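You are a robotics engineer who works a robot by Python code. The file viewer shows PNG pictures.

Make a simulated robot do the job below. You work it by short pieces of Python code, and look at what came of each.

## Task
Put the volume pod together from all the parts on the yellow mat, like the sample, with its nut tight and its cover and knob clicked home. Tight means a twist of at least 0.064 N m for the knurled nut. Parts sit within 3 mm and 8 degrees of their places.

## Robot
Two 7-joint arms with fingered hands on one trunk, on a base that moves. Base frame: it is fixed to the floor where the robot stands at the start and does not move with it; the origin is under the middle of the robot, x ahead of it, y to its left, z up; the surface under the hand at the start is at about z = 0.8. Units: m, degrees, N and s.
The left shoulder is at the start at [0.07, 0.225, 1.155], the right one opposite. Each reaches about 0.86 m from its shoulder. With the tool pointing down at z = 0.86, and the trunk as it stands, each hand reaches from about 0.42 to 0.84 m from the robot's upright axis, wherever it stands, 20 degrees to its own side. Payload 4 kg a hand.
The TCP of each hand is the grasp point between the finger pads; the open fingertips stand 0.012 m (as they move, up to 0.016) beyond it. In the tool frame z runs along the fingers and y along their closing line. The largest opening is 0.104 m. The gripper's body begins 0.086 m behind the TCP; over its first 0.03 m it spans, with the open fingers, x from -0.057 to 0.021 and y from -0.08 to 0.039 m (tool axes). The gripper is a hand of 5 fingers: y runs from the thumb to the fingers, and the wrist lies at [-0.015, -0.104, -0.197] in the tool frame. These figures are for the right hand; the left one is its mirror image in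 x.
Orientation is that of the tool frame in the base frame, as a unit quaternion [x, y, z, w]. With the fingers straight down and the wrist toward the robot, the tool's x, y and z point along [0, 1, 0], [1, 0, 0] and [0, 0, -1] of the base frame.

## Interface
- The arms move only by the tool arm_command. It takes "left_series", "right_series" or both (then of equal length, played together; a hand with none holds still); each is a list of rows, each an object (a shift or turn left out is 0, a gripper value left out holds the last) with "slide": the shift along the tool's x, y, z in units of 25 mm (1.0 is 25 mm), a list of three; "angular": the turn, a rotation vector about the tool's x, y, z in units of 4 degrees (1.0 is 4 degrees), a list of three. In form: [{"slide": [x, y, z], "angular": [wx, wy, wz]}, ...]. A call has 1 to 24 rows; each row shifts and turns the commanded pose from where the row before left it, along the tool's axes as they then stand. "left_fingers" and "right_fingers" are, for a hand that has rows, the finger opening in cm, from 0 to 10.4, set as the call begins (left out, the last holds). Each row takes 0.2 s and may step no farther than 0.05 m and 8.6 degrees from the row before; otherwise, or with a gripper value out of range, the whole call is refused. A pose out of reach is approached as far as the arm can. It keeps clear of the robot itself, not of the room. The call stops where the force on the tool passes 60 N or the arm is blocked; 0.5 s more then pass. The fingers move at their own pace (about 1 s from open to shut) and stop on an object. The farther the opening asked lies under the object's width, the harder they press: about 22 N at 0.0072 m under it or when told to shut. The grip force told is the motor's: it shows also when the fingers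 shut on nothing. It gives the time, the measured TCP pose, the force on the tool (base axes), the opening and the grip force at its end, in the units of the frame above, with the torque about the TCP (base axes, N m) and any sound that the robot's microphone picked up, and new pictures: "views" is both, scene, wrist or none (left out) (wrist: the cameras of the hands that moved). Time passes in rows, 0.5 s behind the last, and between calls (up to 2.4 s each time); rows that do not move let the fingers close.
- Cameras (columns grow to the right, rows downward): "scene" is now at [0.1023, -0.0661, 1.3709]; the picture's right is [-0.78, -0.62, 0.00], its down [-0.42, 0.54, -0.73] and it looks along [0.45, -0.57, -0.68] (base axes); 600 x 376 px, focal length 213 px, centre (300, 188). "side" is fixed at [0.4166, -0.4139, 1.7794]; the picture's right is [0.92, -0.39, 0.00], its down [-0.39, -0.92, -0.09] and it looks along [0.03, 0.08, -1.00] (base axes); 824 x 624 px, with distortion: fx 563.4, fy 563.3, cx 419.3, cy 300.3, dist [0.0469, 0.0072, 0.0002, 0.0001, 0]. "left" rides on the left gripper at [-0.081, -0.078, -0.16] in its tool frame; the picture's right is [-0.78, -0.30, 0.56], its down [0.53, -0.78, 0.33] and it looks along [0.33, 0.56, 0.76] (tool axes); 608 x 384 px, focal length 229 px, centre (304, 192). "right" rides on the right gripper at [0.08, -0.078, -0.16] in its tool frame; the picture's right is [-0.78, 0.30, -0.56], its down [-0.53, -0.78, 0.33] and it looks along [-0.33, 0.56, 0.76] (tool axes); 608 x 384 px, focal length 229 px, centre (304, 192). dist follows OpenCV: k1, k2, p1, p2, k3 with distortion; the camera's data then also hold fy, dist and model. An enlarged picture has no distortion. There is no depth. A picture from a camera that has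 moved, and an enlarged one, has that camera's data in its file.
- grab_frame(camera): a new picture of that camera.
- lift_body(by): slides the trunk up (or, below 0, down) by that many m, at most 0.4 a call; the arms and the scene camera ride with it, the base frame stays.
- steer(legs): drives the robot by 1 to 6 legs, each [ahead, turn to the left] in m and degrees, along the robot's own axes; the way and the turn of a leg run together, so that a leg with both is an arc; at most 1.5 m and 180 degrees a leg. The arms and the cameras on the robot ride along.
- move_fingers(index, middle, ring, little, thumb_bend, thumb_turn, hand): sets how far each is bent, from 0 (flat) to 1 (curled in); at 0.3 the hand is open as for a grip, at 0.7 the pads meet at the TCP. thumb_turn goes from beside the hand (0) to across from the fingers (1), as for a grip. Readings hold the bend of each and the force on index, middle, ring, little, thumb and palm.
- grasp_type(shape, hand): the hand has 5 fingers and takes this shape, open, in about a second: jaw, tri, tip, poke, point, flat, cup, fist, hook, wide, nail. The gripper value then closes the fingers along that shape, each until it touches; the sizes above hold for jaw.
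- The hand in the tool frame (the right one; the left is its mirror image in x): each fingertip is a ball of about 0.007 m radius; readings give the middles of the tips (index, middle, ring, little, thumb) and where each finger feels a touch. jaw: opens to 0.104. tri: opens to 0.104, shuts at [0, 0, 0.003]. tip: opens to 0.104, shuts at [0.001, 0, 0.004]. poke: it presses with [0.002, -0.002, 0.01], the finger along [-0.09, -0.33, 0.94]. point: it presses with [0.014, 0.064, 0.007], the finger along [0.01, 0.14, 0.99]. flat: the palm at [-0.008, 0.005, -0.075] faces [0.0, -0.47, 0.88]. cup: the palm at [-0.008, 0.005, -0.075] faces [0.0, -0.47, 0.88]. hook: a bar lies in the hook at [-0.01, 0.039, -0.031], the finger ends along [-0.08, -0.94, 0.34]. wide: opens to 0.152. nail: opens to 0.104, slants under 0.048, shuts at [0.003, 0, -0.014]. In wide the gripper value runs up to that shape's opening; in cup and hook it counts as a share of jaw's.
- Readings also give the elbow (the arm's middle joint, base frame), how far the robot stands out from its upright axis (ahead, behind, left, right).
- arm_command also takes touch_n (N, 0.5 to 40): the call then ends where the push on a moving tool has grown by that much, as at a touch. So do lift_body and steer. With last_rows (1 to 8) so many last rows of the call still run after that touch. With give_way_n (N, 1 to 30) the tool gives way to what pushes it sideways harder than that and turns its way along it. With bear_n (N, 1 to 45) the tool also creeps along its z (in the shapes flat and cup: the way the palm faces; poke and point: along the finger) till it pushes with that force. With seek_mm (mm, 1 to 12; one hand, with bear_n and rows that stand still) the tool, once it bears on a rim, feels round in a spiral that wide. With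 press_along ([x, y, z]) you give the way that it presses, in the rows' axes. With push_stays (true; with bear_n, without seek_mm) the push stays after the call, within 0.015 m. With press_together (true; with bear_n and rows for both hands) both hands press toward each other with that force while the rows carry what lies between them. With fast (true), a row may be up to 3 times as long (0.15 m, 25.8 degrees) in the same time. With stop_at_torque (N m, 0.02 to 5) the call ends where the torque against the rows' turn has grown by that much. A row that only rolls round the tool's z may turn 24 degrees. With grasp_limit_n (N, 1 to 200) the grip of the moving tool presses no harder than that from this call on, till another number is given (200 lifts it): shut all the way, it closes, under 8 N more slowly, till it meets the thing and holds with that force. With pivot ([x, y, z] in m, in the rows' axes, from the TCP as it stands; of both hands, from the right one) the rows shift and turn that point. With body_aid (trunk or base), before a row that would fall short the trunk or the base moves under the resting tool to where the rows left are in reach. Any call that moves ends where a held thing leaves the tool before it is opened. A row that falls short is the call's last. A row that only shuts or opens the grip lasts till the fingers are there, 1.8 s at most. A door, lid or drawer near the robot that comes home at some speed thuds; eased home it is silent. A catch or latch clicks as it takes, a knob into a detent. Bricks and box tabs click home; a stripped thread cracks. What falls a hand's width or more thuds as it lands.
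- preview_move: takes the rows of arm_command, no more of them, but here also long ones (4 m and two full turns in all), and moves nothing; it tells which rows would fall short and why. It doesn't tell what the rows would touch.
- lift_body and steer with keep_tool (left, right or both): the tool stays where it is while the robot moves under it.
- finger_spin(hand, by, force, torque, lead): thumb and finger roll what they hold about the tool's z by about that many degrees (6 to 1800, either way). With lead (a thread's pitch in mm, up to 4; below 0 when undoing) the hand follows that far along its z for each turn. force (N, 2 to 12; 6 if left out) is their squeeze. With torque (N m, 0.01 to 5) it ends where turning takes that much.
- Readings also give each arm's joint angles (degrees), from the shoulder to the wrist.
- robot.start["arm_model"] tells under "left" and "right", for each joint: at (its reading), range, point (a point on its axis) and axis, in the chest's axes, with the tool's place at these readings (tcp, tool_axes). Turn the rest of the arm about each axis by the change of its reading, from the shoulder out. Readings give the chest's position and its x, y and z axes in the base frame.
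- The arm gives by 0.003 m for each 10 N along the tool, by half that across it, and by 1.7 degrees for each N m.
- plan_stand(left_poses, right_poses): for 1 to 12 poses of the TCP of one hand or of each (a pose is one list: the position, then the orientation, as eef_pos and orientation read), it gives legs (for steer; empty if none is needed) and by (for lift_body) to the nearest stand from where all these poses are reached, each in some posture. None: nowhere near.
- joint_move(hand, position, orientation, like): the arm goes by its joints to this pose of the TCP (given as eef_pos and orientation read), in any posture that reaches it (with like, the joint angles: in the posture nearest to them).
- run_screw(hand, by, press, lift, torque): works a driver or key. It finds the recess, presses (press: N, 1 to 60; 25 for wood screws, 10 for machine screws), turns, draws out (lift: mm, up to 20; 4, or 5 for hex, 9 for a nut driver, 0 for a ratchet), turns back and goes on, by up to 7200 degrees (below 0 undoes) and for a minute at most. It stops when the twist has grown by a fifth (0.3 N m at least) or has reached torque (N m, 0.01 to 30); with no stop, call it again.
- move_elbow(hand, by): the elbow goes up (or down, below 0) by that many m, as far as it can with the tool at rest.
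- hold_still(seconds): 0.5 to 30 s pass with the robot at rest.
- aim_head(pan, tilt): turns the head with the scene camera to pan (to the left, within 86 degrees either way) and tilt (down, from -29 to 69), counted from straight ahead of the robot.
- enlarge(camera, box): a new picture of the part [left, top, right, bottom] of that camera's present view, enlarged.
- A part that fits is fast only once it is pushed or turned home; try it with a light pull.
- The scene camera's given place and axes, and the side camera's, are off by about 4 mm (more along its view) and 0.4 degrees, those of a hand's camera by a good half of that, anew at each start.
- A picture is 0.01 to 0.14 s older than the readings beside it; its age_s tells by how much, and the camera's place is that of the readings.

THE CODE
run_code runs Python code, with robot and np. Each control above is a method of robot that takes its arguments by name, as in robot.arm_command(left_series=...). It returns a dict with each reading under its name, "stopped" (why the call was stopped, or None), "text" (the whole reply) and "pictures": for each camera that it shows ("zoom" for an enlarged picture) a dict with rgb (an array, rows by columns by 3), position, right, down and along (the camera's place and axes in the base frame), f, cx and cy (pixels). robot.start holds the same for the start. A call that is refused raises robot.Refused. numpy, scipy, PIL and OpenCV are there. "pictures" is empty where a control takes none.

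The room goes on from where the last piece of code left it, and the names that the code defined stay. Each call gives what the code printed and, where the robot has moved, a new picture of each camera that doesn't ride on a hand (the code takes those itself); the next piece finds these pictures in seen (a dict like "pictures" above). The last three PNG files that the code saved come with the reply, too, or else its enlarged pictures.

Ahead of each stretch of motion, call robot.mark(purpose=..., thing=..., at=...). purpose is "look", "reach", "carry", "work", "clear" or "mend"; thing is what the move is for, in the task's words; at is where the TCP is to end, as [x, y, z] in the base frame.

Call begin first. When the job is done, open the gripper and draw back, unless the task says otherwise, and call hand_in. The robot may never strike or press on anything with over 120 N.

Request:
begin()

```text
The code runs in /workdir/runs/start0.
time: 0.0
left_eef_pos: [0.604, -0.0883, 1.0767]
left_orientation: [0.708, 0.707, 0.0, 0.0]
left_force: [0.1, 1.1, 0.1]
left_moment: [0.03, -0.01, 0.02]
left_gripper_width: 0.1038
left_finger_force: 0.1
left_shape: jaw
left_bend: [0.3, 0.3, 0.3, 0.3, 0.3, 0.97]
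left_finger forces: [0.1, 0.1, 0.0, 0.0, 0.1, 0.0]
left_fingertips: [[-0.0051, 0.058, 0.0031], [0.0111, 0.0586, 0.0036], [0.0281, 0.0598, -0.0003], [0.0427, 0.0569, -0.019], [-0.0004, -0.0594, 0.0021]]
left_joint angles: [71.1, -16.0, -36.2, 73.8, 9.0, -110.0, 41.4]
left_elbow: [0.3704, 0.1231, 1.0671]
right_eef_pos: [0.332, -0.4736, 1.0437]
right_orientation: [0.707, 0.707, 0.0, 0.0]
right_force: [0.4, 0.1, -0.9]
right_moment: [-0.03, 0.0, -0.02]
right_gripper_width: 0.1038
right_finger_force: 0.1
right_shape: jaw
right_bend: [0.3, 0.3, 0.3, 0.3, 0.3, 0.97]
right_finger forces: [0.1, 0.0, 0.0, 0.0, 0.1, 0.1]
right_fingertips: [[0.0067, 0.0579, 0.0032], [-0.0106, 0.0592, 0.0039], [-0.0282, 0.059, -0.0004], [-0.0431, 0.0575, -0.0193], [0.0003, -0.0588, 0.0019]]
right_joint angles: [-17.2, 58.3, 63.4, 127.8, 78.6, -104.7, 9.0]
right_elbow: [0.0323, -0.5135, 1.0004]
trunk travel left (down, up): [-0.65, 0.29]
robot x, y, heading: [-0.0003, -0.0005, 0.1]
stands out: [0.68, 0.27, 0.308, 0.584]
chest position: [-0.0002, -0.0021, 1.1559]
chest axes: [[1.0, 0.0, -0.0002], [0.0, 1.0, 0.0002], [0.0002, -0.0002, 1.0]]
head pan, tilt: [-51.6, 43.0]
at 0 s; pictures: scene, side
```

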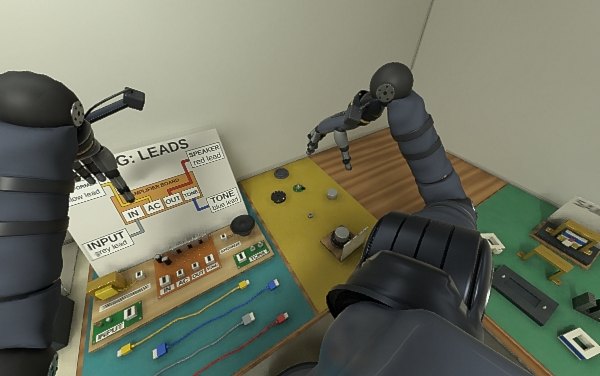

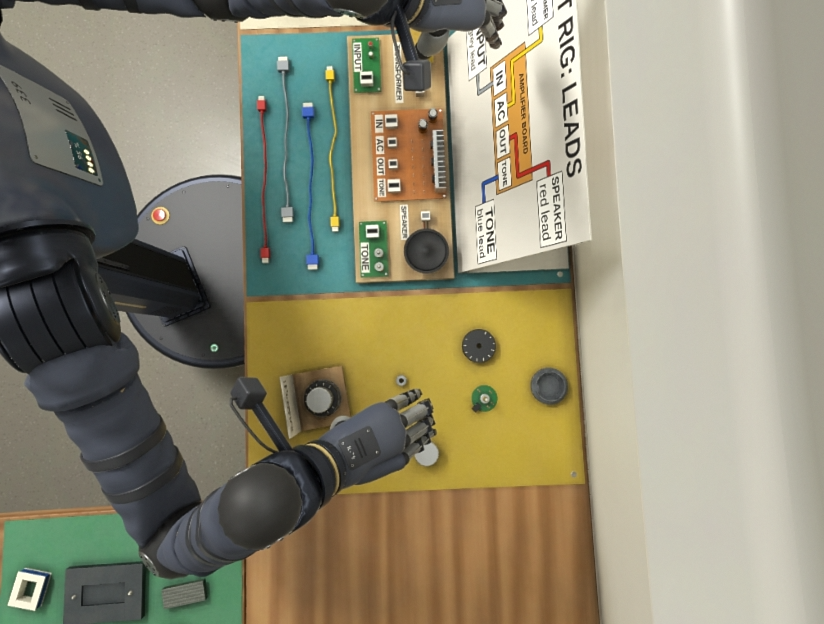

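```python
import os
from PIL import Image
print(robot.start.keys())
print(robot.start.get("arm_model"))
def save(p,name):
    Image.fromarray(np.asarray(p['rgb']).astype(np.uint8)).save(name)
r=robot.enlarge(camera="side",box=[440,310,590,430]); print(r['text']); z1=r['pictures']['zoom']; save(z1,'a.png')
print({k:v for k,v in z1.items() if k!='rgb'}, z1['rgb'].shape)
r=robot.enlarge(camera="side",box=[270,345,450,480]); z2=r['pictures']['zoom']; save(z2,'b.png')
r=robot.enlarge(camera="scene",box=[250,150,390,270]); z3=r['pictures']['zoom']; save(z3,'c.png')
```

```text
dict_keys(['stopped', 'text', 'time', 'left_eef_pos', 'left_orientation', 'left_force', 'left_moment', 'left_gripper_width', 'left_finger_force', 'left_shape', 'left_bend', 'left_finger forces', 'left_fingertips', 'left_joint angles', 'left_elbow', 'right_eef_pos', 'right_orientation', 'right_force', 'right_moment', 'right_gripper_width', 'right_finger_force', 'right_shape', 'right_bend', 'right_finger forces', 'right_fingertips', 'right_joint angles', 'right_elbow', 'trunk travel left (down, up)', 'robot x, y, heading', 'stands out', 'chest position', 'chest axes', 'head pan, tilt', 'pictures', 'arm_model'])
{'left': {'at': [71.12, -16.0, -36.18, 73.77, 8.99, -110.01, 41.43], 'range': [[-66.0, 170.0], [-23.0, 147.0], [-147.0, 147.0], [2.0, 144.0], [-164.0, 164.0], [-115.0, 115.0], [-172.0, 172.0]], 'point': [[0.0698, 0.1553, 0.0], [0.0698, 0.2253, 0.0], [0.1599, 0.198, -0.0307], [0.3721, 0.1229, -0.0862], [0.4244, 0.0591, -0.0276], [0.4997, -0.0719, 0.1194], [0.5328, -0.0719, 0.0754]], 'axis': [[0.0, -1.0, 0.0002], [0.3234, 0.0002, 0.9463], [-0.9096, 0.2758, 0.3108], [-0.4015, -0.7761, -0.4864], [-0.357, 0.6217, -0.6972], [-0.5283, -0.7499, -0.3981], [-0.6017, -0.0002, 0.7987]], 'slides': [False, False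, False, False, False, False, False], 'tcp': [0.6041, -0.0869, -0.0779], 'tool_axes': [[-0.0004, 1.0, 0.0], [1.0, 0.0004, -0.0002], [-0.0002, 0.0, -1.0]]}, 'right': {'at': [-17.23, 58.34, 63.45, 127.83, 78.6, -104.68, 9.01], 'range': [[-66.0, 170.0], [-23.0, 147.0], [-147.0, 147.0], [2.0, 144.0], [-164.0, 164.0], [-115.0, 115.0], [-172.0, 172.0]], 'point': [[0.0698, -0.1547, 0.0001], [0.0698, -0.2247, 0.0001], [0.0544, -0.309, -0.0495], [0.0316, -0.515, -0.1533], [0.0977, -0.5192, -0.0768], [0.2264, -0.4873, 0.087], [0.2595, -0.4873, 0.0431]], 'axis': [[0.0, -1.0, 0.0002], [-0.9552, 0.0001, 0.296], [-0.1554, -0.8513, -0.5011], [-0.7418, -0.2345, 0.6283], [0.6106, 0.1514, 0.7774], [0.1253, -0.9877, 0.094], [0.6018, 0.0003, -0.7987]], 'slides': [False, False, False, False, False, False, False], 'tcp': [0.3309, -0.4722, -0.1102], 'tool_axes': [[-0.0002, 1.0, 0.0003], [1.0, 0.0002, -0.0001], [-0.0001, 0.0003, -1.0]]}}
5.23 times; it has an f, cx and cy of its own
{'position': array([ 0.4166, -0.4139,  1.7794]), 'right': array([ 0.9187, -0.3949,  0.    ]), 'down': array([-0.3933, -0.9152, -0.0881]), 'along': array([ 0.0348,  0.081 , -0.9961]), 'f': 2945.1, 'cx': -86.2, 'cy': -50.4, 'age_s': 0.062} (626, 824, 3)
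at 0 s; pictures: a.png, b.png, c.png
```

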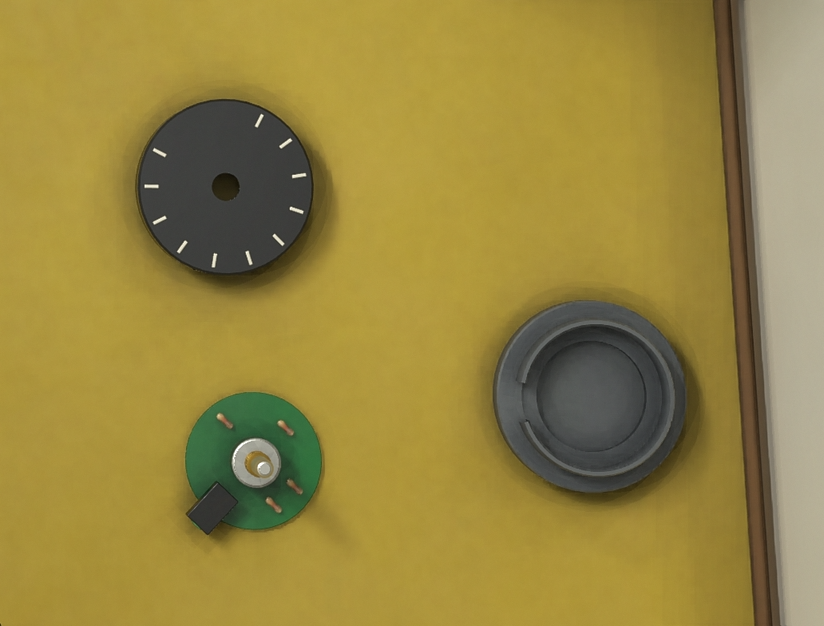

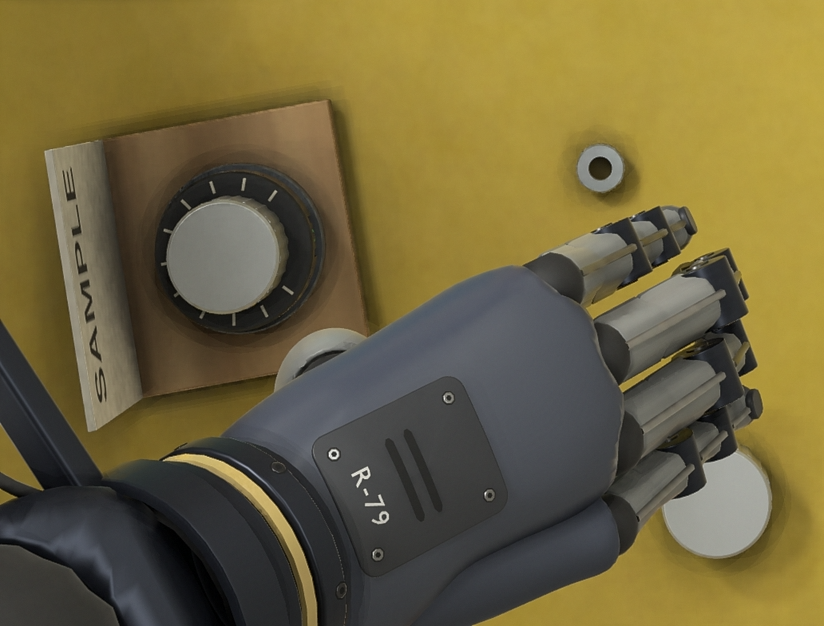

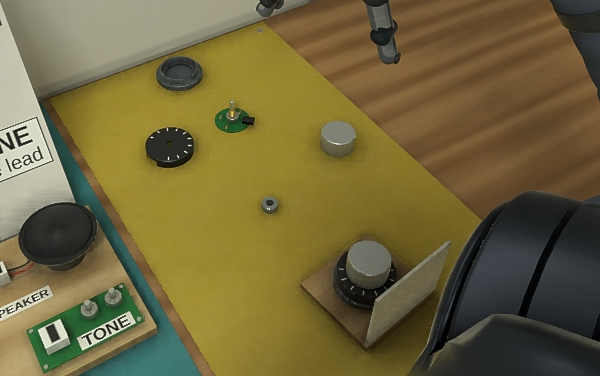

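```python
r=robot.enlarge(camera="scene",box=[275,160,325,205]); s1=r['pictures']['zoom']; save(s1,'a.png'); print(r['text'])
r=robot.enlarge(camera="scene",box=[315,215,370,265]); s2=r['pictures']['zoom']; save(s2,'b.png')
r=robot.enlarge(camera="scene",box=[300,180,350,225]); s3=r['pictures']['zoom']; save(s3,'c.png')
```

```text
8.35 times; it has an f, cx and cy of its own
at 0 s; pictures: a.png, b.png, c.png
```

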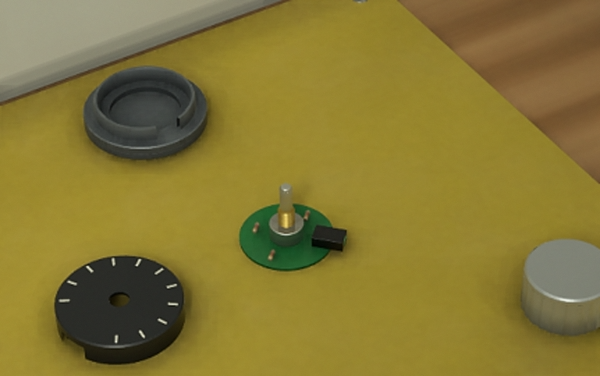

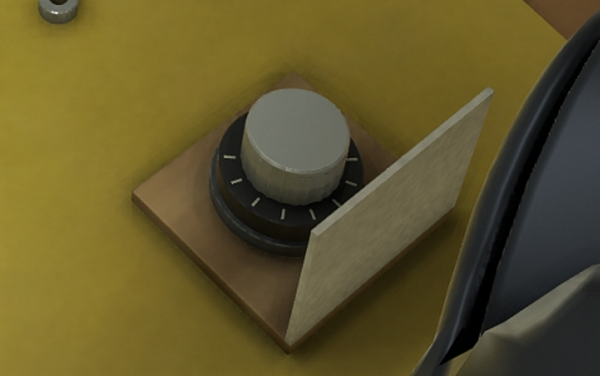

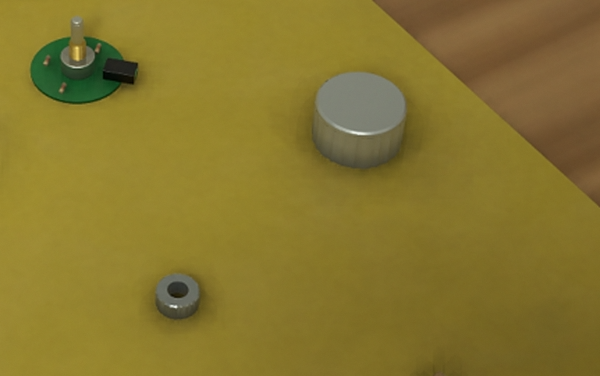

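```python
r=robot.grab_frame(camera="right"); print(r['text']); h=r['pictures']['right']; save(h,'a.png'); print({k:v for k,v in h.items() if k!='rgb'})
r=robot.grab_frame(camera="left"); hl=r['pictures']['left']; save(hl,'b.png')
```

```text
taken
{'position': array([ 0.2533, -0.3926,  1.2039]), 'right': array([ 0.2974, -0.7758,  0.5566]), 'down': array([-0.7762, -0.5358, -0.3321]), 'along': array([ 0.5559, -0.3333, -0.7616]), 'f': 229.2, 'cx': 304.0, 'cy': 192.0, 'age_s': 0.028}
at 0 s; pictures: a.png, b.png
```

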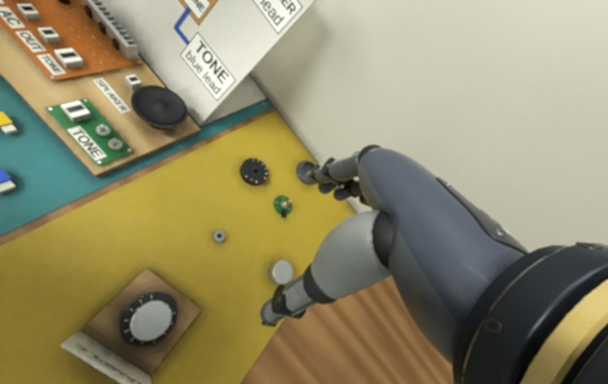

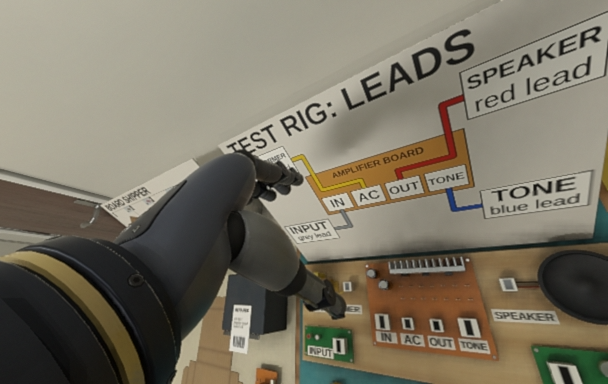

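```python
import cv2
from scipy.spatial.transform import Rotation as Rot
from scipy.optimize import least_squares
def cam(p): return {k:(np.array(v,float) if k in('position','right','down','along') else v) for k,v in p.items()}
def ray(p,u,v):
    fy=p.get('fy',p['f'])
    x=(u-p['cx'])/p['f']; y=(v-p['cy'])/fy
    if p.get('dist') is not None:
        K=np.array([[p['f'],0,p['cx']],[0,fy,p['cy']],[0,0,1]])
        x,y=cv2.undistortPoints(np.array([[[u,v]]],float),K,np.array(p['dist'],float))[0,0]
    d=np.array(p['right'])*x+np.array(p['down'])*y+np.array(p['along'])
    return np.array(p['position'],float),d/np.linalg.norm(d)
def onz(p,u,v,z):
    o,d=ray(p,u,v); return o+d*(z-o[2])/d[2]
def proj(p,X):
    X=np.atleast_2d(X)-np.array(p['position'])
    x=X@np.array(p['right']); y=X@np.array(p['down']); z=X@np.array(p['along'])
    x=x/z;y=y/z
    if p.get('dist') is not None:
        k1,k2,p1,p2,k3=p['dist']; r2=x*x+y*y; s=1+k1*r2+k2*r2*r2+k3*r2**3
        x,y=x*s+2*p1*x*y+p2*(r2+2*x*x), y*s+p1*(r2+2*y*y)+2*p2*x*y
    return np.stack([p['f']*x+p['cx'],p.get('fy',p['f'])*y+p['cy']],1)
def tri(obs):
    A=np.zeros((3,3));b=np.zeros(3);R=[]
    for p,u,v in obs:
        o,d=ray(p,u,v);M=np.eye(3)-np.outer(d,d);A+=M;b+=M@o;R.append((o,M))
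    X=np.linalg.solve(A,b)
    return X,[round(1000*np.linalg.norm(M@(X-o)),2) for o,M in R]
def zoom(c,X,half,base=None):
    p=base or robot.grab_frame(camera=c)['pictures'][c]
    u,v=proj(p,X)[0]
    H,W=p['rgb'].shape[:2]
    hw=half; hh=half*H/W
    box=[int(round(max(0,u-hw))),int(round(max(0,v-hh))),int(round(min(W,u+hw))),int(round(min(H,v+hh)))]
    return robot.enlarge(camera=c,box=box)['pictures']['zoom']
def savez(p,name,sc=1.5,gamma=1.0):
    a=np.asarray(p['rgb']).astype(np.float32)
    if gamma!=1: a=255*(a/255)**gamma
    a=cv2.resize(a,None,fx=sc,fy=sc,interpolation=cv2.INTER_CUBIC)
    Image.fromarray(np.clip(a,0,255).astype(np.uint8)).save(name)
np.set_printoptions(precision=4,suppress=True,linewidth=150)
print(tri([(z1,226,187),(s1,120,299)]))
print(tri([(z1,264,468),(s1,286,187)]))
print(tri([(z2,600,168),(s3,178,290)]))
print(tri([(z2,717,503),(s3,361,102)]))
print(tri([(z2,223,258),(s2,296,128)]))
print(tri([(z1,600,398),(s1,147,98)]))
zc=robot.enlarge(camera="side",box=[450,322,510,368])['pictures']['zoom'];savez(zc,'a.png',1,0.7)
zb=robot.enlarge(camera="side",box=[518,362,580,410])['pictures']['zoom'];savez(zb,'b.png',1,0.7)
zp=robot.enlarge(camera="side",box=[460,380,510,418])['pictures']['zoom'];savez(zp,'c.png',1,0.7)
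```

```text
(array([ 0.5112, -0.4493,  0.8136]), [np.float64(2.96), np.float64(2.96)])
(array([ 0.4845, -0.5341,  0.8354]), [np.float64(2.48), np.float64(2.48)])
(array([ 0.3658, -0.4506,  0.8125]), [np.float64(2.83), np.float64(2.83)])
(array([ 0.3588, -0.5765,  0.827 ]), [np.float64(2.14), np.float64(2.14)])
(array([ 0.2343, -0.4247,  0.8575]), [np.float64(1.93), np.float64(1.93)])
(array([ 0.5945, -0.5595,  0.8163]), [np.float64(3.2), np.float64(3.2)])
at 0 s; pictures: a.png, b.png, c.png
```

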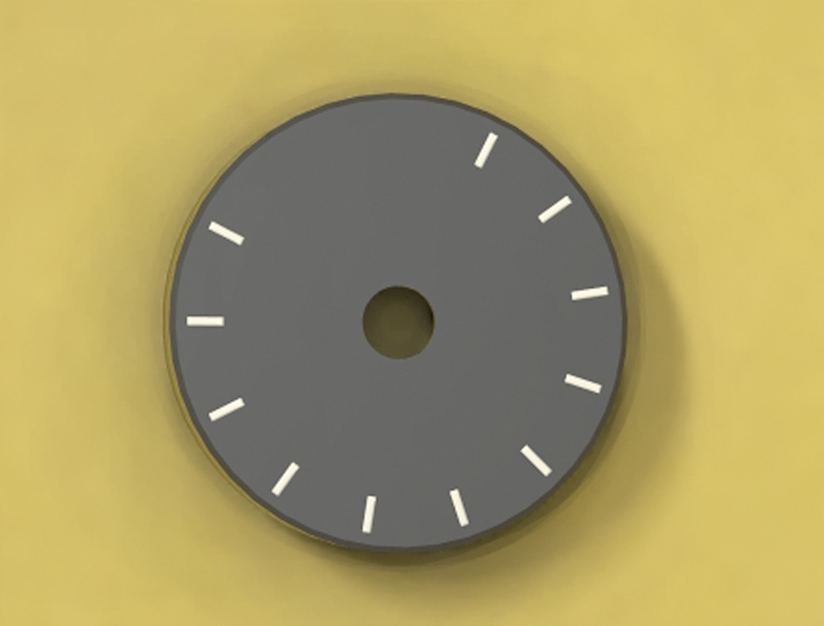

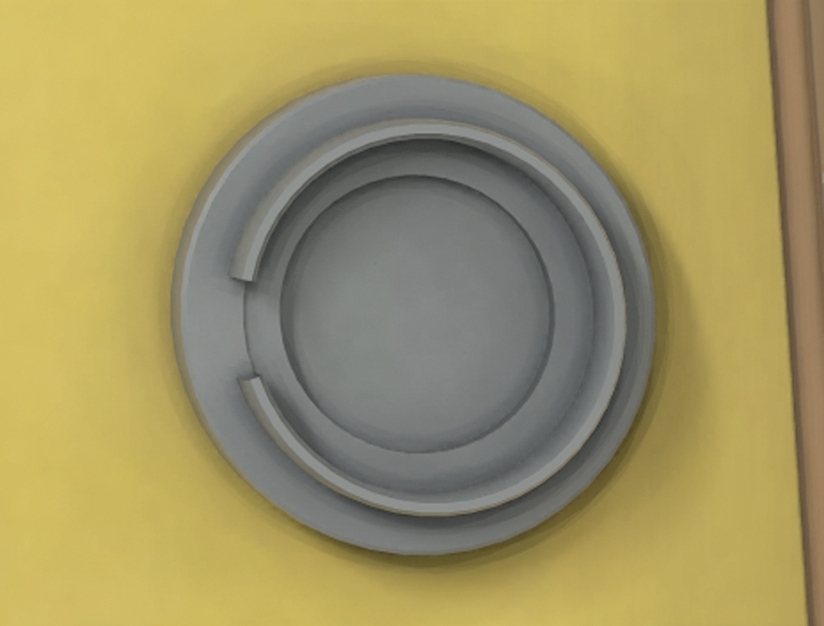

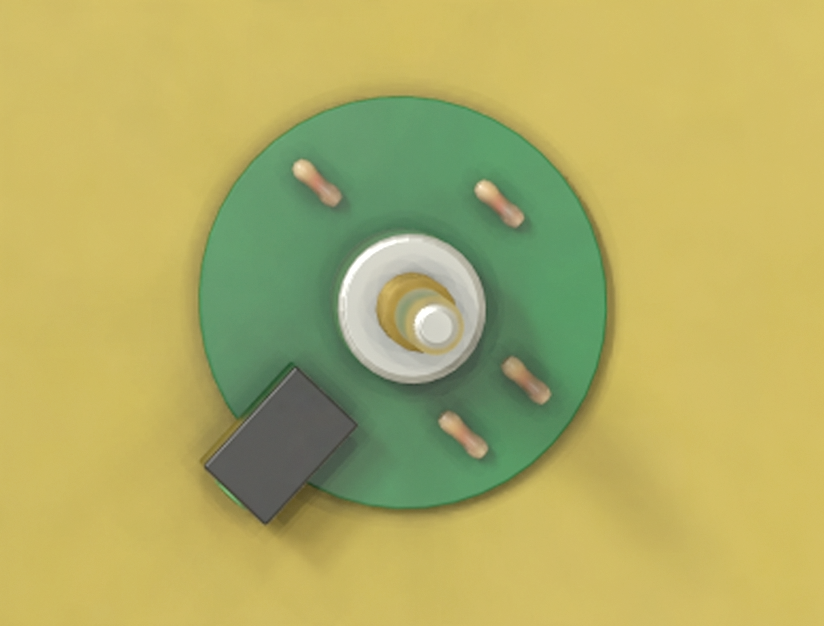

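```python
sc0=robot.grab_frame(camera="scene")['pictures']['scene']
sd0=robot.grab_frame(camera="side")['pictures']['side']
Pc=np.array([0.5112,-0.4493,0.8136]);Pp=np.array([0.4845,-0.5341,0.82]);Pb=np.array([0.5945,-0.5595,0.81]);Pn=np.array([0.3658,-0.4506,0.81]);Pk=np.array([0.3588,-0.5765,0.82]);Ps=np.array([0.2343,-0.4247,0.84])
sc_c=zoom('scene',Pc,14,sc0);savez(sc_c,'a.png',1.5,0.6)
sc_p=zoom('scene',Pp,14,sc0);savez(sc_p,'b.png',1.5,0.7)
sc_b=zoom('scene',Pb,14,sc0);savez(sc_b,'c.png',1.5,0.6)
for p in (sc_c,sc_p,sc_b): print(p['f'],p['cx'],p['cy'],p['rgb'].shape)
```

```text
3409.0 652.0 60.0 (376, 600, 3)
3409.0 332.0 228.0 (376, 600, 3)
3409.0 604.0 428.0 (376, 600, 3)
at 0 s; pictures: a.png, b.png, c.png
```

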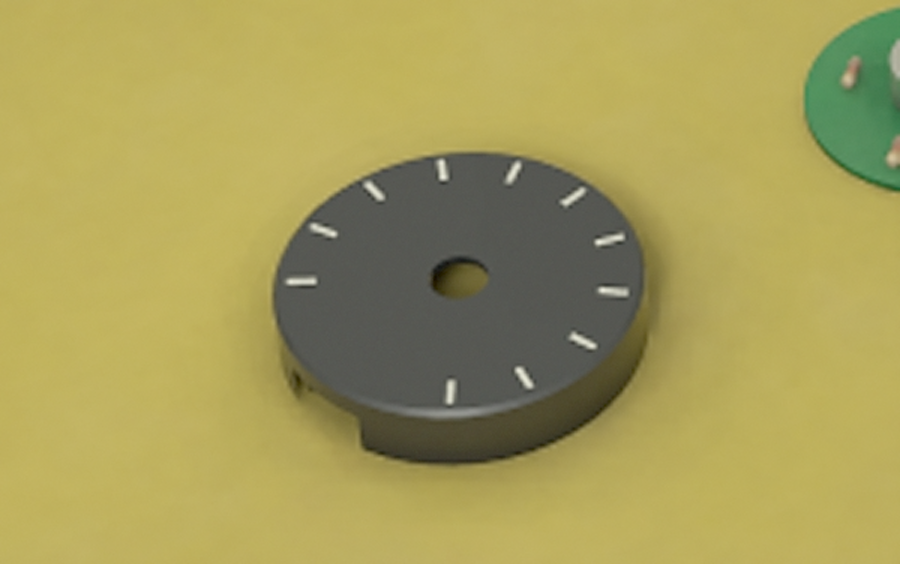

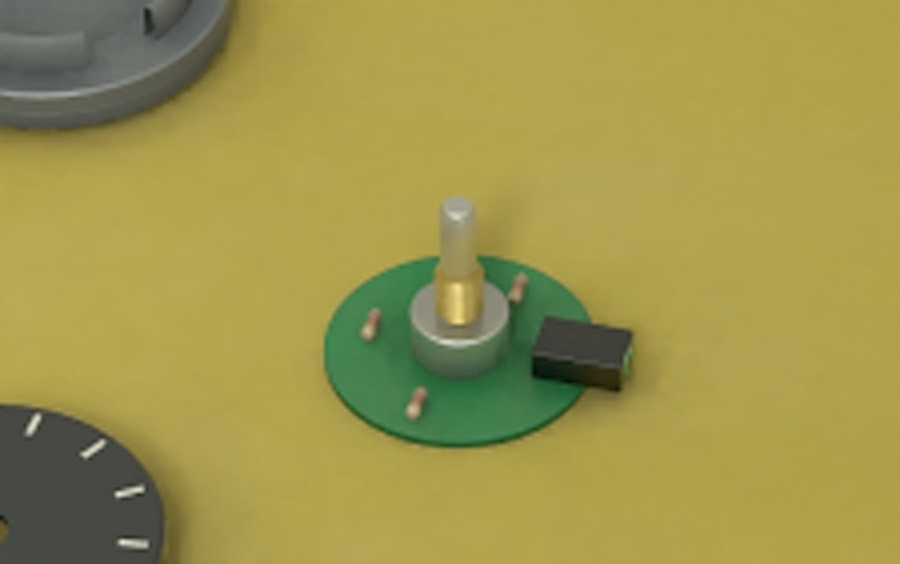

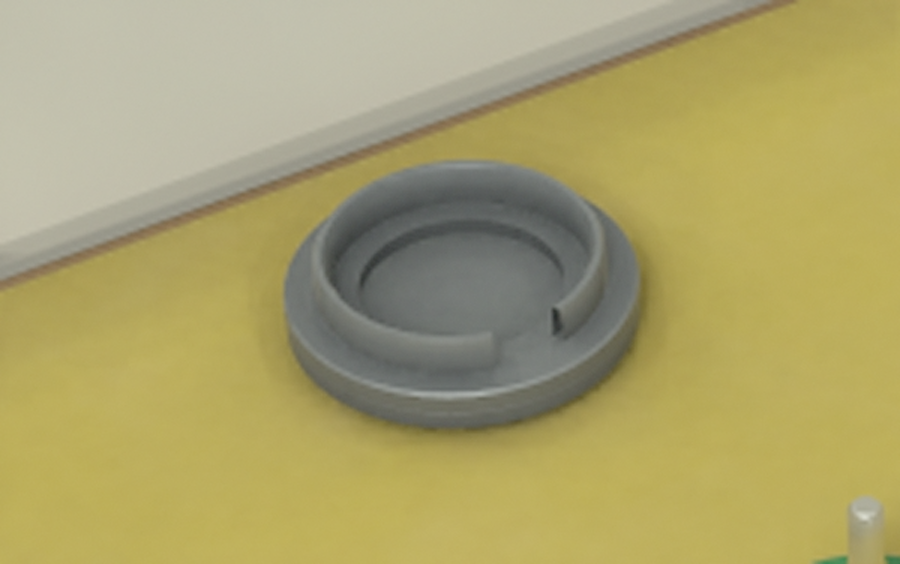

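```python
sc_s=zoom('scene',Ps,22,sc0);savez(sc_s,'a.png',1.5,0.6)
h_s=zoom('right',Ps,60,h);savez(h_s,'b.png',1.5,0.6)
sd_s=zoom('side',Ps,40,sd0);savez(sd_s,'c.png',1.0,0.6)
```

```text
at 0 s; pictures: a.png, b.png, c.png
```

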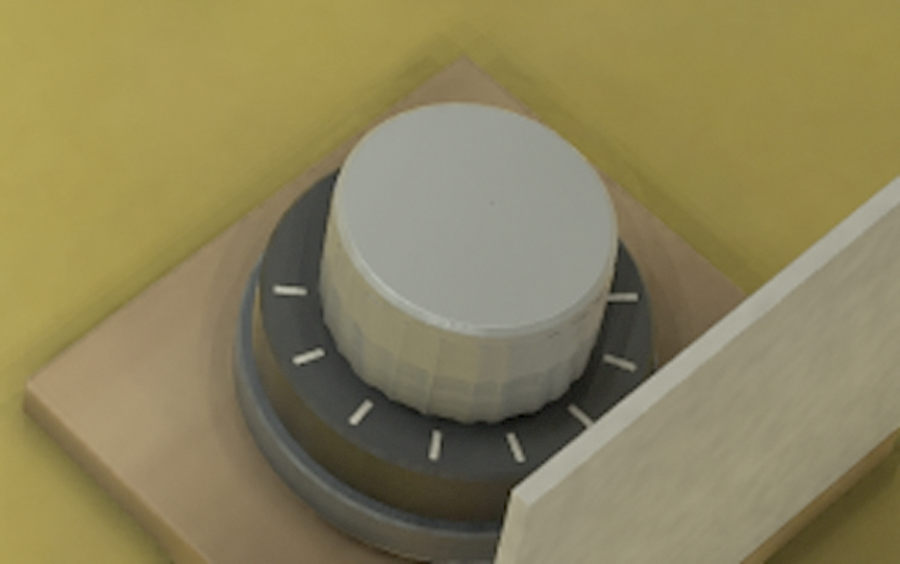

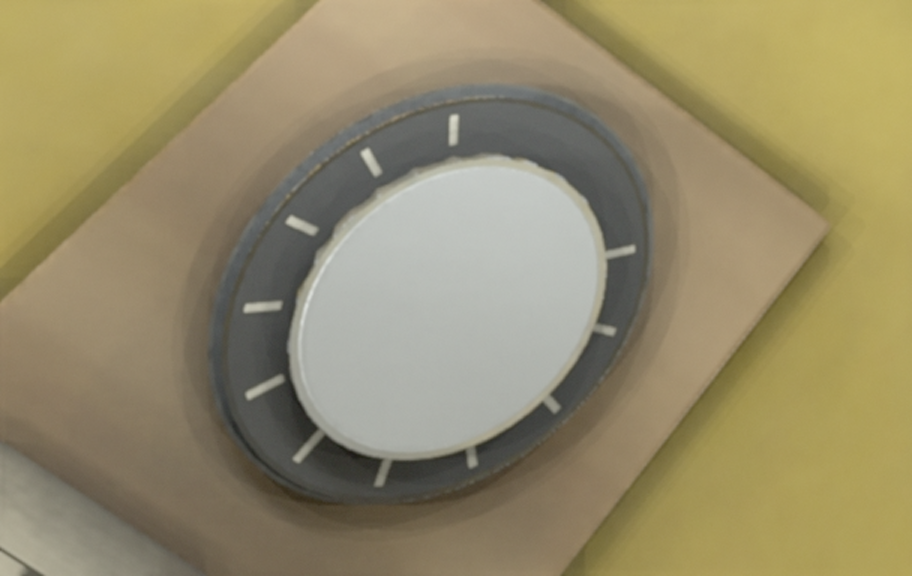

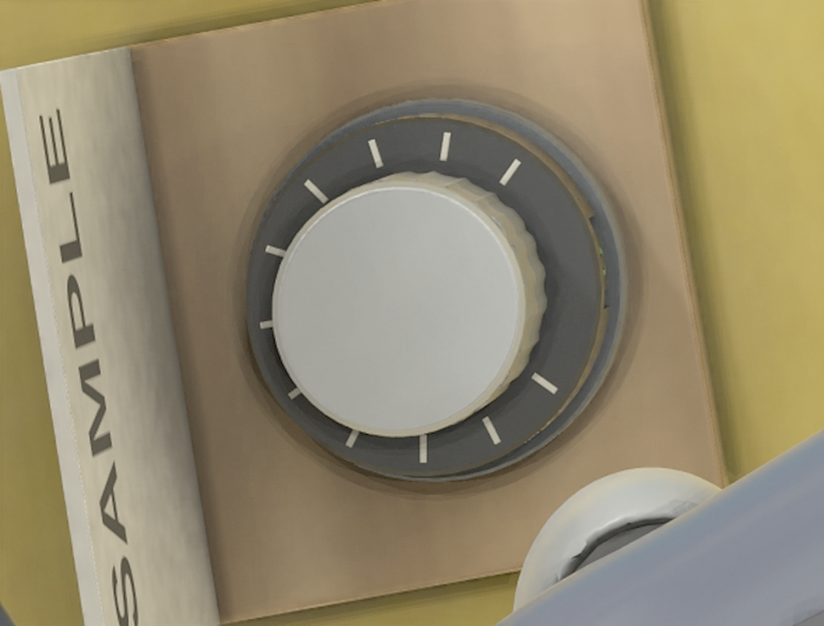

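```python
h_c=zoom('right',Pc,30,h);savez(h_c,'a.png',1.5,0.6)
h_p=zoom('right',Pp,25,h);savez(h_p,'b.png',1.5,0.7)
h_n=zoom('right',(Pn+Pk)/2,55,h);savez(h_n,'c.png',1.5,0.7)
```

```text
at 0 s; pictures: a.png, b.png, c.png
```

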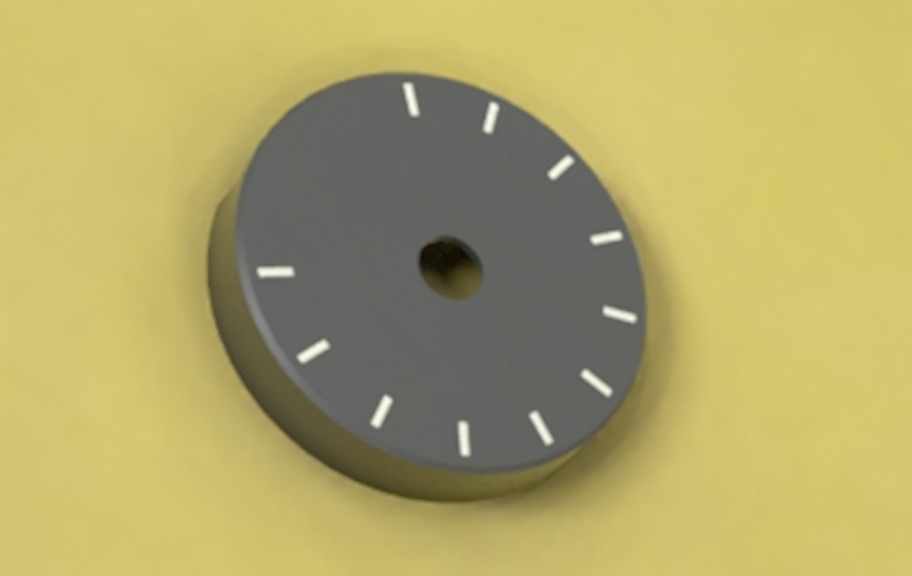

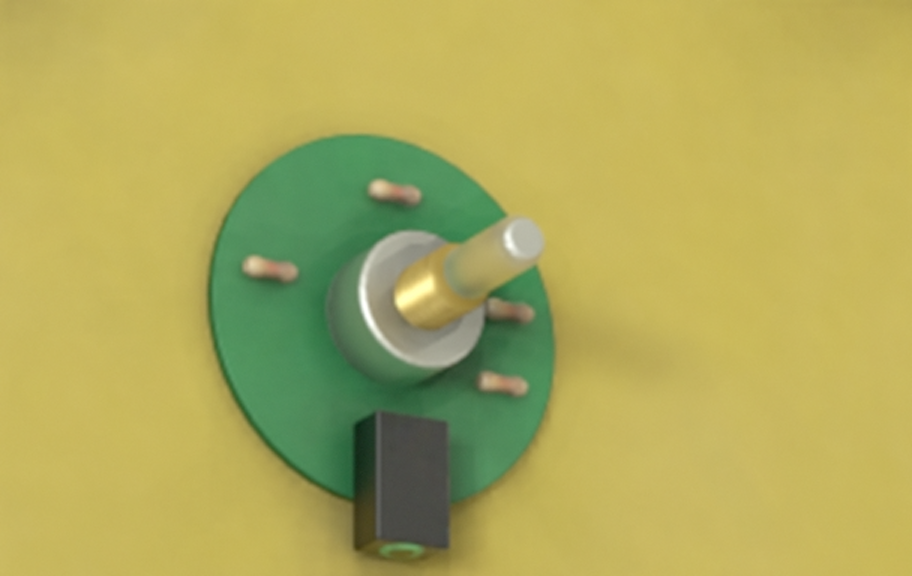

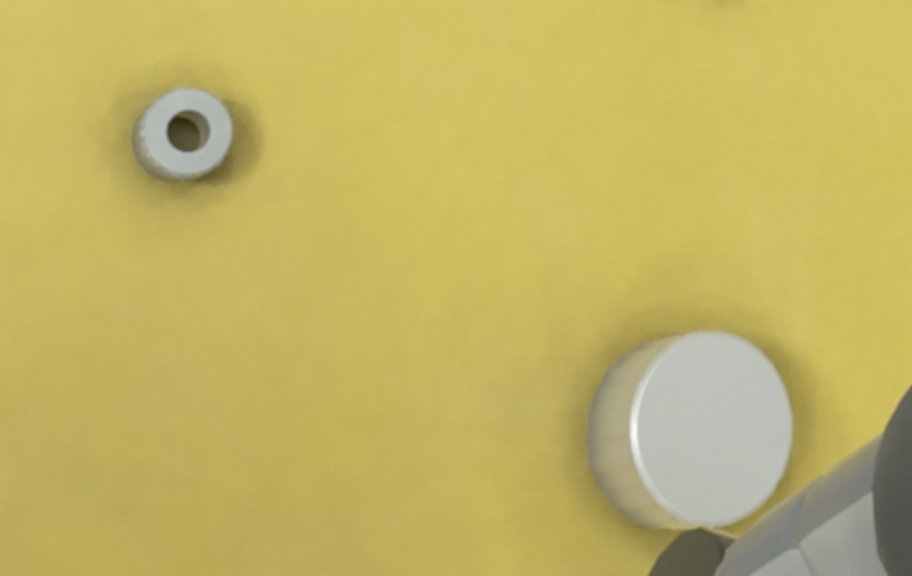

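```python
def blobs(p,thr=None,amin=15,amax=3000,roi=None):
    a=np.asarray(p['rgb']).astype(np.float32); g=a.min(2)
    k=int(p['rgb'].shape[1]/28)|1
    th=cv2.morphologyEx(g,cv2.MORPH_TOPHAT,cv2.getStructuringElement(cv2.MORPH_ELLIPSE,(k,k)))
    t=thr or th.max()*0.5
    n,lab,st,cen=cv2.connectedComponentsWithStats((th>t).astype(np.uint8))
    out=[]
    for i in range(1,n):
        if amin<=st[i,4]<=amax:
            m=cv2.dilate((lab==i).astype(np.uint8),np.ones((3,3),np.uint8))>0
            yy,xx=np.nonzero(m); w=th[yy,xx]
            out.append((float((xx*w).sum()/w.sum()),float((yy*w).sum()/w.sum()),int(st[i,4])))
    return out
for nm,p in (('zc',zc),('sc_c',sc_c),('h_c',h_c)):
    b=blobs(p); print(nm,p['f'],p['cx'],p['cy'])
    P=np.array([onz(p,u,v,0.8135) for u,v,_ in b])
    for (u,v,a),X in zip(b,P): print('  ',round(u,1),round(v,1),a,X, round(np.degrees(np.arctan2(X[1]-Pc[1],X[0]-Pc[0])),1))
print(sd0.keys(), sd0.get('dist'), sd0['cx'],sd0['cy'])
```

```text
zc 7679.1 -414.3 -295.8
   485.5 149.3 262 [ 0.532  -0.4316  0.8135] 40.4
   554.4 208.7 264 [ 0.537  -0.4418  0.8135] 16.2
   225.5 232.5 269 [ 0.4978 -0.4282  0.8135] 122.4
   589.1 292.6 272 [ 0.5367 -0.4531  0.8135] -8.5
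   204.6 320.5 285 [ 0.491  -0.4373  0.8135] 149.2
   582.5 383.0 277 [ 0.5314 -0.4631  0.8135] -34.4
   226.0 408.8 266 [ 0.489  -0.4484  0.8135] 177.8
   535.5 460.0 267 [ 0.5221 -0.4696  0.8135] -61.8
   284.8 478.3 261 [ 0.4923 -0.4593  0.8135] -152.2
   458.5 506.9 271 [ 0.5109 -0.4711  0.8135] -90.9
   368.5 513.3 263 [ 0.5002 -0.4674  0.8135] -121.3
sc_c 3409.0 652.0 60.0
   596.8 41.2 37 [ 0.4874 -0.5306  0.8135] -106.3
   294.5 113.1 52 [ 0.5275 -0.4669  0.8135] -47.2
   342.0 114.3 53 [ 0.5185 -0.4736  0.8135] -73.3
   249.0 126.8 53 [ 0.5327 -0.4569  0.8135] -19.4
   381.8 131.0 56 [ 0.5074 -0.4752  0.8135] -98.4
   215.1 153.1 59 [ 0.5328 -0.4456  0.8135] 9.8
   405.8 159.4 59 [ 0.4967 -0.4716  0.8135] -123.1
   200.4 187.2 55 [ 0.5278 -0.4354  0.8135] 40.1
   408.5 193.8 65 [ 0.4888 -0.4635  0.8135] -147.6
   388.3 227.1 61 [ 0.4853 -0.4527  0.8135] -172.6
   349.1 251.3 61 [ 0.4872 -0.4415  0.8135] 161.9
   299.8 260.9 56 [ 0.4939 -0.4324  0.8135] 135.6
h_c 2315.8 789.1 394.1
   273.6 65.7 105 [ 0.5326 -0.432   0.8135] 39.0
   326.9 77.8 102 [ 0.5376 -0.4423  0.8135] 14.9
   373.4 111.1 96 [ 0.5374 -0.4537  0.8135] -9.6
   403.8 157.9 97 [ 0.532  -0.4638  0.8135] -34.9
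   183.1 180.8 116 [ 0.498  -0.4287  0.8135] 122.5
   412.7 209.3 101 [ 0.5226 -0.4704  0.8135] -61.6
   208.4 233.8 118 [ 0.4912 -0.4378  0.8135] 150.1
   397.1 254.6 106 [ 0.5113 -0.4719  0.8135] -89.8
   254.0 273.8 119 [ 0.4892 -0.449   0.8135] 179.3
   360.3 284.8 111 [ 0.5005 -0.4682  0.8135] -119.6
   308.9 292.0 116 [ 0.4925 -0.46    0.8135] -150.3
dict_keys(['position', 'right', 'down', 'along', 'f', 'cx', 'cy', 'fy', 'dist', 'model', 'age_s', 'rgb']) [0.0469 0.0072 0.0002 0.0001 0.    ] 419.3 300.3
at 0 s; pictures: none, as the robot has not moved
```

```python
OBS=[]   # (camname,pic,u,v,feature,sigma_mm)
def light(p): return {k:v for k,v in p.items() if k!='rgb'}
def addobs(c,p,u,v,f,s=0.15): OBS.append((c,light(p),u,v,f,s))
DELTA={'side':np.zeros(6),'scene':np.zeros(6),'right':np.zeros(6),'left':np.zeros(6)}
def corr(c,p,d=None):
    d=DELTA[c] if d is None else d
    R=np.stack([p['right'],p['down'],p['along']],1).astype(float)
    U,_,Vt=np.linalg.svd(R);R=U@Vt
    R2=R@Rot.from_rotvec(d[3:]).as_matrix()
    q=dict(p);q['position']=np.array(p['position'])+R@d[:3];q['right'],q['down'],q['along']=R2.T
    return q
def tickobs(c,p,C,a0,name,z,tol=8):
    for u,v,a in blobs(p):
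        X=onz(corr(c,p),u+.5,v+.5,z)
        d=X[:2]-C[:2]
        if abs(np.linalg.norm(d)-0.0245)>0.003: continue
        k=((np.degrees(np.arctan2(d[1],d[0]))-a0)%360)/27
        if k>12.8:k-=360/27
        if abs(k-round(k))*27<tol and 0<=round(k)<=10: addobs(c,p,u+.5,v+.5,f'{name}{int(round(k))}',0.1)
tickobs('side',zc,np.array([0.5133,-0.4470]),129.5,'cov',0.8135)
tickobs('scene',sc_c,np.array([0.5093,-0.4510]),129.5,'cov',0.8135)
tickobs('right',h_c,np.array([0.5137,-0.4475]),129.5,'cov',0.8135)
print(len(OBS))
k=1/1.5
addobs('side',zp,434,326,'shaft',.2);addobs('scene',sc_p,458*k,209*k,'shaft',.3);addobs('right',h_p,523*k,239*k,'shaft',.2)
addobs('side',z2,600.5,168.5,'nut',.2);addobs('scene',s3,178,290,'nut',.3);addobs('right',h_n,187.5*k,131*k,'nut',.2)
addobs('side',z2,717.5,503,'knob',.5);addobs('scene',s3,361,102.5,'knob',.4);addobs('right',h_n,713*k,429*k,'knob',.4)
# sample ticks
addobs('side',sd_s,510.5,171.5,'sA',.2);addobs('scene',sc_s,290*k,290.5*k,'sA',.2);addobs('right',h_s,453.5*k,130*k,'sA',.2)
addobs('side',sd_s,445.5,146.5,'sB',.2);addobs('scene',sc_s,309*k,356.5*k,'sB',.2);addobs('right',h_s,371.5*k,162.5*k,'sB',.2)
addobs('side',sd_s,376,153.5,'sC',.2);addobs('scene',sc_s,361*k,412.5*k,'sC',.2);addobs('right',h_s,302*k,225.5*k,'sC',.2)
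addobs('side',sd_s,315.5,191,'sD',.2);addobs('scene',sc_s,435.5*k,444.5*k,'sD',.2);addobs('right',h_s,263*k,307*k,'sD',.2)
# jack top corners
addobs('side',zp,296,367,'j1',.3);addobs('scene',sc_p,535*k,353*k,'j1',.5);addobs('right',h_p,379*k,413*k,'j1',.3)
addobs('side',zp,357,425,'j2',.3);addobs('scene',sc_p,546*k,318*k,'j2',.5);addobs('right',h_p,448*k,421*k,'j2',.3)
addobs('side',zp,266,524,'j3',.3);addobs('scene',sc_p,633*k,329*k,'j3',.5);addobs('right',h_p,449*k,548*k,'j3',.3)
addobs('side',zp,206,466,'j4',.3);addobs('scene',sc_p,623*k,366*k,'j4',.5);addobs('right',h_p,378*k,540*k,'j4',.3)
# base rim ends
addobs('side',zb,231,276,'r1',.3);addobs('scene',sc_b,494*k,341*k,'r1',.6)
addobs('side',zb,240,381,'r2',.3);addobs('scene',sc_b,561*k,313*k,'r2',.6)
PRI={'side':[.003,.003,.005]+[np.radians(.3)]*3,'scene':[.003,.003,.005]+[np.radians(.3)]*3,'right':[.0017,.0017,.003]+[np.radians(.2)]*3,'left':[.0017,.0017,.003]+[np.radians(.2)]*3}
FEAT={}
def BA(verbose=True):
    global FEAT
    names=sorted({o[4] for o in OBS}); names=[n for n in names if sum(o[4]==n for o in OBS)>1]
    cams=['side','scene','right']
    ob=[o for o in OBS if o[4] in names]
    X0=[tri([(corr(o[0],o[1]),o[2],o[3]) for o in ob if o[4]==n])[0] for n in names]
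    idx={n:i for i,n in enumerate(names)}
    loc=[]
    for o in ob:
        q=corr(o[0],o[1],np.zeros(6)); R=np.stack([q['right'],q['down'],q['along']],1); oo,d=ray(q,o[2],o[3]); dl=R.T@d
        loc.append((cams.index(o[0]),R,oo,dl[:2]/dl[2],idx[o[4]],o[5]))
    ci=np.array([l[0] for l in loc]);Rs=np.array([l[1] for l in loc]);Os=np.array([l[2] for l in loc]);uv=np.array([l[3] for l in loc]);fi=np.array([l[4] for l in loc]);sg=np.array([l[5] for l in loc])
    def res(x,raw=False):
        D=x[:18].reshape(3,6);X=x[18:].reshape(-1,3)
        dR=Rot.from_rotvec(D[:,3:]).as_matrix()
        L=np.einsum('nji,nj->ni',Rs,X[fi]-Os)-D[ci,:3]
        L=np.einsum('nji,nj->ni',dR[ci],L)
        e=(L[:,:2]-uv*L[:,2:])*1000
        if raw: return e
        return np.concatenate([(e/sg[:,None]).ravel(),(D/np.array([PRI[c] for c in cams])).ravel()])
    x0=np.concatenate([np.array([DELTA[c] for c in cams]).ravel(),np.array(X0).ravel()])
    s=least_squares(res,x0,x_scale=1e-3,loss='soft_l1',f_scale=2.5)
    for i,c in enumerate(cams): DELTA[c]=s.x[6*i:6*i+6]
    FEAT={n:s.x[18+3*i:21+3*i] for n,i in idx.items()}
    cov=np.linalg.inv(s.jac.T@s.jac);sd=np.sqrt(np.diag(cov))
    e=res(s.x,True)
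    if verbose:
        for c in cams: print(c,DELTA[c][:3]*1000,np.degrees(DELTA[c][3:]))
        for n,i in idx.items(): print(n,FEAT[n],'sd',np.round(sd[18+3*i:21+3*i]*1000,1),'res',np.round(np.linalg.norm(e[fi==i],axis=1),2))
BA()
```

```text
33
side [-1.2071  0.6084  0.9648] [-0.1067 -0.0219 -0.1088]
scene [-0.2678 -1.4215 -3.8407] [-0.0642 -0.1599  0.5044]
right [-0.1359 -0.0959  1.8792] [-0.1278  0.0299 -0.1608]
cov0 [ 0.4954 -0.4297  0.8161] sd [3.  2.2 4.5] res [0.02 0.01 0.01]
cov1 [ 0.4886 -0.4387  0.8161] sd [3.  2.2 4.5] res [0.01 0.01 0.01]
cov10 [ 0.5295 -0.433   0.8161] sd [3.2 2.2 4.6] res [0.   0.01 0.01]
cov2 [ 0.4866 -0.4499  0.8161] sd [3.  2.2 4.6] res [0.02 0.05 0.03]
cov3 [ 0.4899 -0.4606  0.8162] sd [3.  2.3 4.6] res [0.02 0.02 0.01]
cov4 [ 0.4978 -0.4687  0.8162] sd [3.  2.3 4.6] res [0.03 0.01 0.03]
cov5 [ 0.5084 -0.4724  0.8162] sd [3.1 2.3 4.6] res [0.02 0.03 0.02]
cov6 [ 0.5196 -0.4708  0.8163] sd [3.2 2.3 4.6] res [0.01 0.02 0.02]
cov7 [ 0.5289 -0.4644  0.8162] sd [3.2 2.3 4.6] res [0.02 0.02 0.02]
cov8 [ 0.5342 -0.4544  0.8162] sd [3.2 2.3 4.6] res [0.02 0.02 0.01]
cov9 [ 0.5344 -0.4431  0.8162] sd [3.2 2.3 4.6] res [0.03 0.01 0.02]
j1 [ 0.4703 -0.5353  0.812 ] sd [2.9 2.6 4.7] res [0.26 0.3  0.15]
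j2 [ 0.4741 -0.5434  0.8118] sd [3.  2.7 4.7] res [0.02 0.21 0.09]
j3 [ 0.4607 -0.5492  0.8122] sd [2.9 2.7 4.7] res [0.1  0.25 0.14]
j4 [ 0.457  -0.5411  0.8119] sd [2.9 2.6 4.7] res [0.29 0.48 0.2 ]
knob [ 0.3586 -0.5771  0.8255] sd [2.5 2.8 4.6] res [0.19 0.29 0.38]
nut [ 0.366  -0.4507  0.8122] sd [2.4 2.2 4.5] res [0.09 0.08 0.12]
r1 [ 0.5714 -0.5422  0.8212] sd [3.5 2.7 4.8] res [0.01 0.05]
r2 [ 0.567  -0.5548  0.8213] sd [3.5 2.8 4.8] res [0.08 0.31]
sA [ 0.2541 -0.4123  0.8326] sd [2.1 2.1 4.3] res [0.05 0.01 0.04]
sB [ 0.246  -0.4044  0.8326] sd [2.1 2.  4.3] res [0.04 0.01 0.03]
sC [ 0.2352 -0.401   0.8325] sd [2.1 2.  4.3] res [0.05 0.02 0.03]
sD [ 0.2241 -0.4028  0.8328] sd [2.1 2.  4.3] res [0.11 0.06 0.1 ]
shaft [ 0.4842 -0.5338  0.8366] sd [3.  2.6 4.5] res [0.01 0.1  0.06]
at 0 s; pictures: none, as the robot has not moved
```

```python
from scipy.ndimage import map_coordinates, gaussian_filter
def circ(C,r,a0=0,a1=360,n=90,R=None):
    a=np.radians(np.linspace(a0,a1,n)); P=np.stack([r*np.cos(a),r*np.sin(a),0*a],1)
    if R is not None: P=P@R.T
    return np.array(C)+P
def edges(q,C,r,a0=0,a1=360,w=6,n=72,sig=1.2,R=None):
    img=np.stack([gaussian_filter(np.asarray(q['rgb'])[:,:,i].astype(np.float32),sig) for i in range(3)],2)
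    P=proj(q,circ(C,r,a0,a1,n,R))-.5;P2=proj(q,circ(C,r,a0+.1,a1+.1,n,R))-.5
    t=P2-P;t/=np.linalg.norm(t,axis=1)[:,None];N=np.stack([t[:,1],-t[:,0]],1)
    s=np.arange(-w,w+.01,.25);out=[]
    H,W=img.shape[:2]
    for p,nn in zip(P,N):
        xy=p+s[:,None]*nn
        if xy.min()<1 or xy[:,0].max()>W-2 or xy[:,1].max()>H-2: continue
        v=np.stack([map_coordinates(img[:,:,i],[xy[:,1],xy[:,0]],order=1) for i in range(3)],1)
        g=np.linalg.norm(np.gradient(v,axis=0),axis=1); g=np.convolve(g,np.ones(5)/5,'same');i=g.argmax()
        if 2<i<len(s)-3 and g[i]>0.3: out.append(xy[i]+.5)
    return np.array(out).reshape(-1,2)
def rays(q,pts):
    x=(pts[:,0]-q['cx'])/q['f'];y=(pts[:,1]-q['cy'])/q['f']
    return np.outer(x,q['right'])+np.outer(y,q['down'])+np.array(q['along'])
def fitc(views,C,r,fix='',ws=(8,4,3)):
    # views: (cam,pic,a0,a1)
    x=np.array([*C,r],float);free=[i for i,c in enumerate('xyzr') if c not in fix]
    for w in ws:
        E=[]
        for c,p,a0,a1 in views:
            q=corr(c,p);pts=edges(q,x[:3],x[3],a0,a1,w);E.append((q['position'],rays(q,pts)))
        def res(y):
            xx=x.copy();xx[free]=y;o=[]
            for O,D in E:
                P=O+D*((xx[2]-O[2])/D[:,2])[:,None];o.append((np.linalg.norm(P[:,:2]-xx[:2],axis=1)-xx[3])*1000)
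            return np.concatenate(o)
        s=least_squares(res,x[free],loss='cauchy',f_scale=.12,x_scale=1e-3);x[free]=s.x
    return x,round(float(np.median(abs(s.fun))),3),len(s.fun)
def overlay(c,p,circles,name,sc=1.5,gamma=.7,pts=()):
    q=corr(c,p);a=255*(np.asarray(p['rgb']).astype(np.float32)/255)**gamma
    a=np.clip(cv2.resize(a,None,fx=sc,fy=sc,interpolation=cv2.INTER_CUBIC),0,255).astype(np.uint8)
    cols=[(255,0,0),(0,0,255),(255,0,255),(0,255,255),(255,255,255),(0,255,0)]
    for i,x in enumerate(circles):
        for u,v in proj(q,circ(x[:3],x[3],0,360,73))*sc-.5: cv2.circle(a,(int(round(u*16)),int(round(v*16))),12,cols[i%6],-1,cv2.LINE_AA,4)
    for X in pts:
        u,v=proj(q,X)[0]*sc-.5; cv2.drawMarker(a,(int(round(u)),int(round(v))),(255,0,0),cv2.MARKER_CROSS,12,1)
    Image.fromarray(a).save(name)
qb=corr('side',zb)
Cb=onz(qb,428,317,0.8212);print(Cb, np.linalg.norm(onz(qb,626,317,0.8212)-Cb))
rimo=fitc([('side',zb,-100,50),('scene',sc_b,-110,40)],Cb,0.0256,ws=(4,3,3));print('rim outer',rimo)
Cb2=rimo[0][:3]
out=fitc([('side',zb,-130,20),('scene',sc_b,-130,-90),('scene',sc_b,0,50)],[*Cb2[:2],0.813],0.0315,fix='xy');print('outer top',out)
bot=fitc([('scene',sc_b,70,200)],[*Cb2[:2],0.803],out[0][3],fix='xyr');print('bottom',bot)
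led=fitc([('side',zb,0,360),('scene',sc_b,-110,20)],[*Cb2[:2],0.812],0.018,fix='');print('ledge in',led)
overlay('side',zb,[rimo[0],out[0],bot[0],led[0]],'a.png',1)
overlay('scene',sc_b,[rimo[0],out[0],bot[0],led[0]],'b.png',1.5)
qp=corr('side',zp)
Cp=onz(qp,403,302,0.804);print(Cp)
pcb=fitc([('side',zp,-130,180),('scene',sc_p,-110,0),('right',h_p,-100,60)],Cp,0.0225);print('pcb',pcb)
pot=fitc([('side',zp,-130,30),('right',h_p,-100,60)],[*pcb[0][:2],0.812],0.008,ws=(5,3,3));print('pot',pot)
overlay('right',h_p,[pcb[0],pot[0]],'c.png',1.5)
```

```text
[ 0.5926 -0.557   0.8212] 0.025490395659228986
rim outer (array([ 0.5928, -0.5572,  0.8209,  0.0252]), 0.059, 132)
outer top (array([ 0.5928, -0.5572,  0.8136,  0.0309]), 0.071, 207)
bottom (array([ 0.5928, -0.5572,  0.8055,  0.0309]), 0.218, 66)
ledge in (array([ 0.593 , -0.5573,  0.8131,  0.0179]), 0.016, 144)
[ 0.4845 -0.5342  0.804 ]
pcb (array([ 0.4842, -0.534 ,  0.8064,  0.0223]), 0.052, 197)
pot (array([ 0.4845, -0.5344,  0.811 ,  0.008 ]), 0.022, 99)
at 0 s; pictures: a.png, b.png, c.png
```

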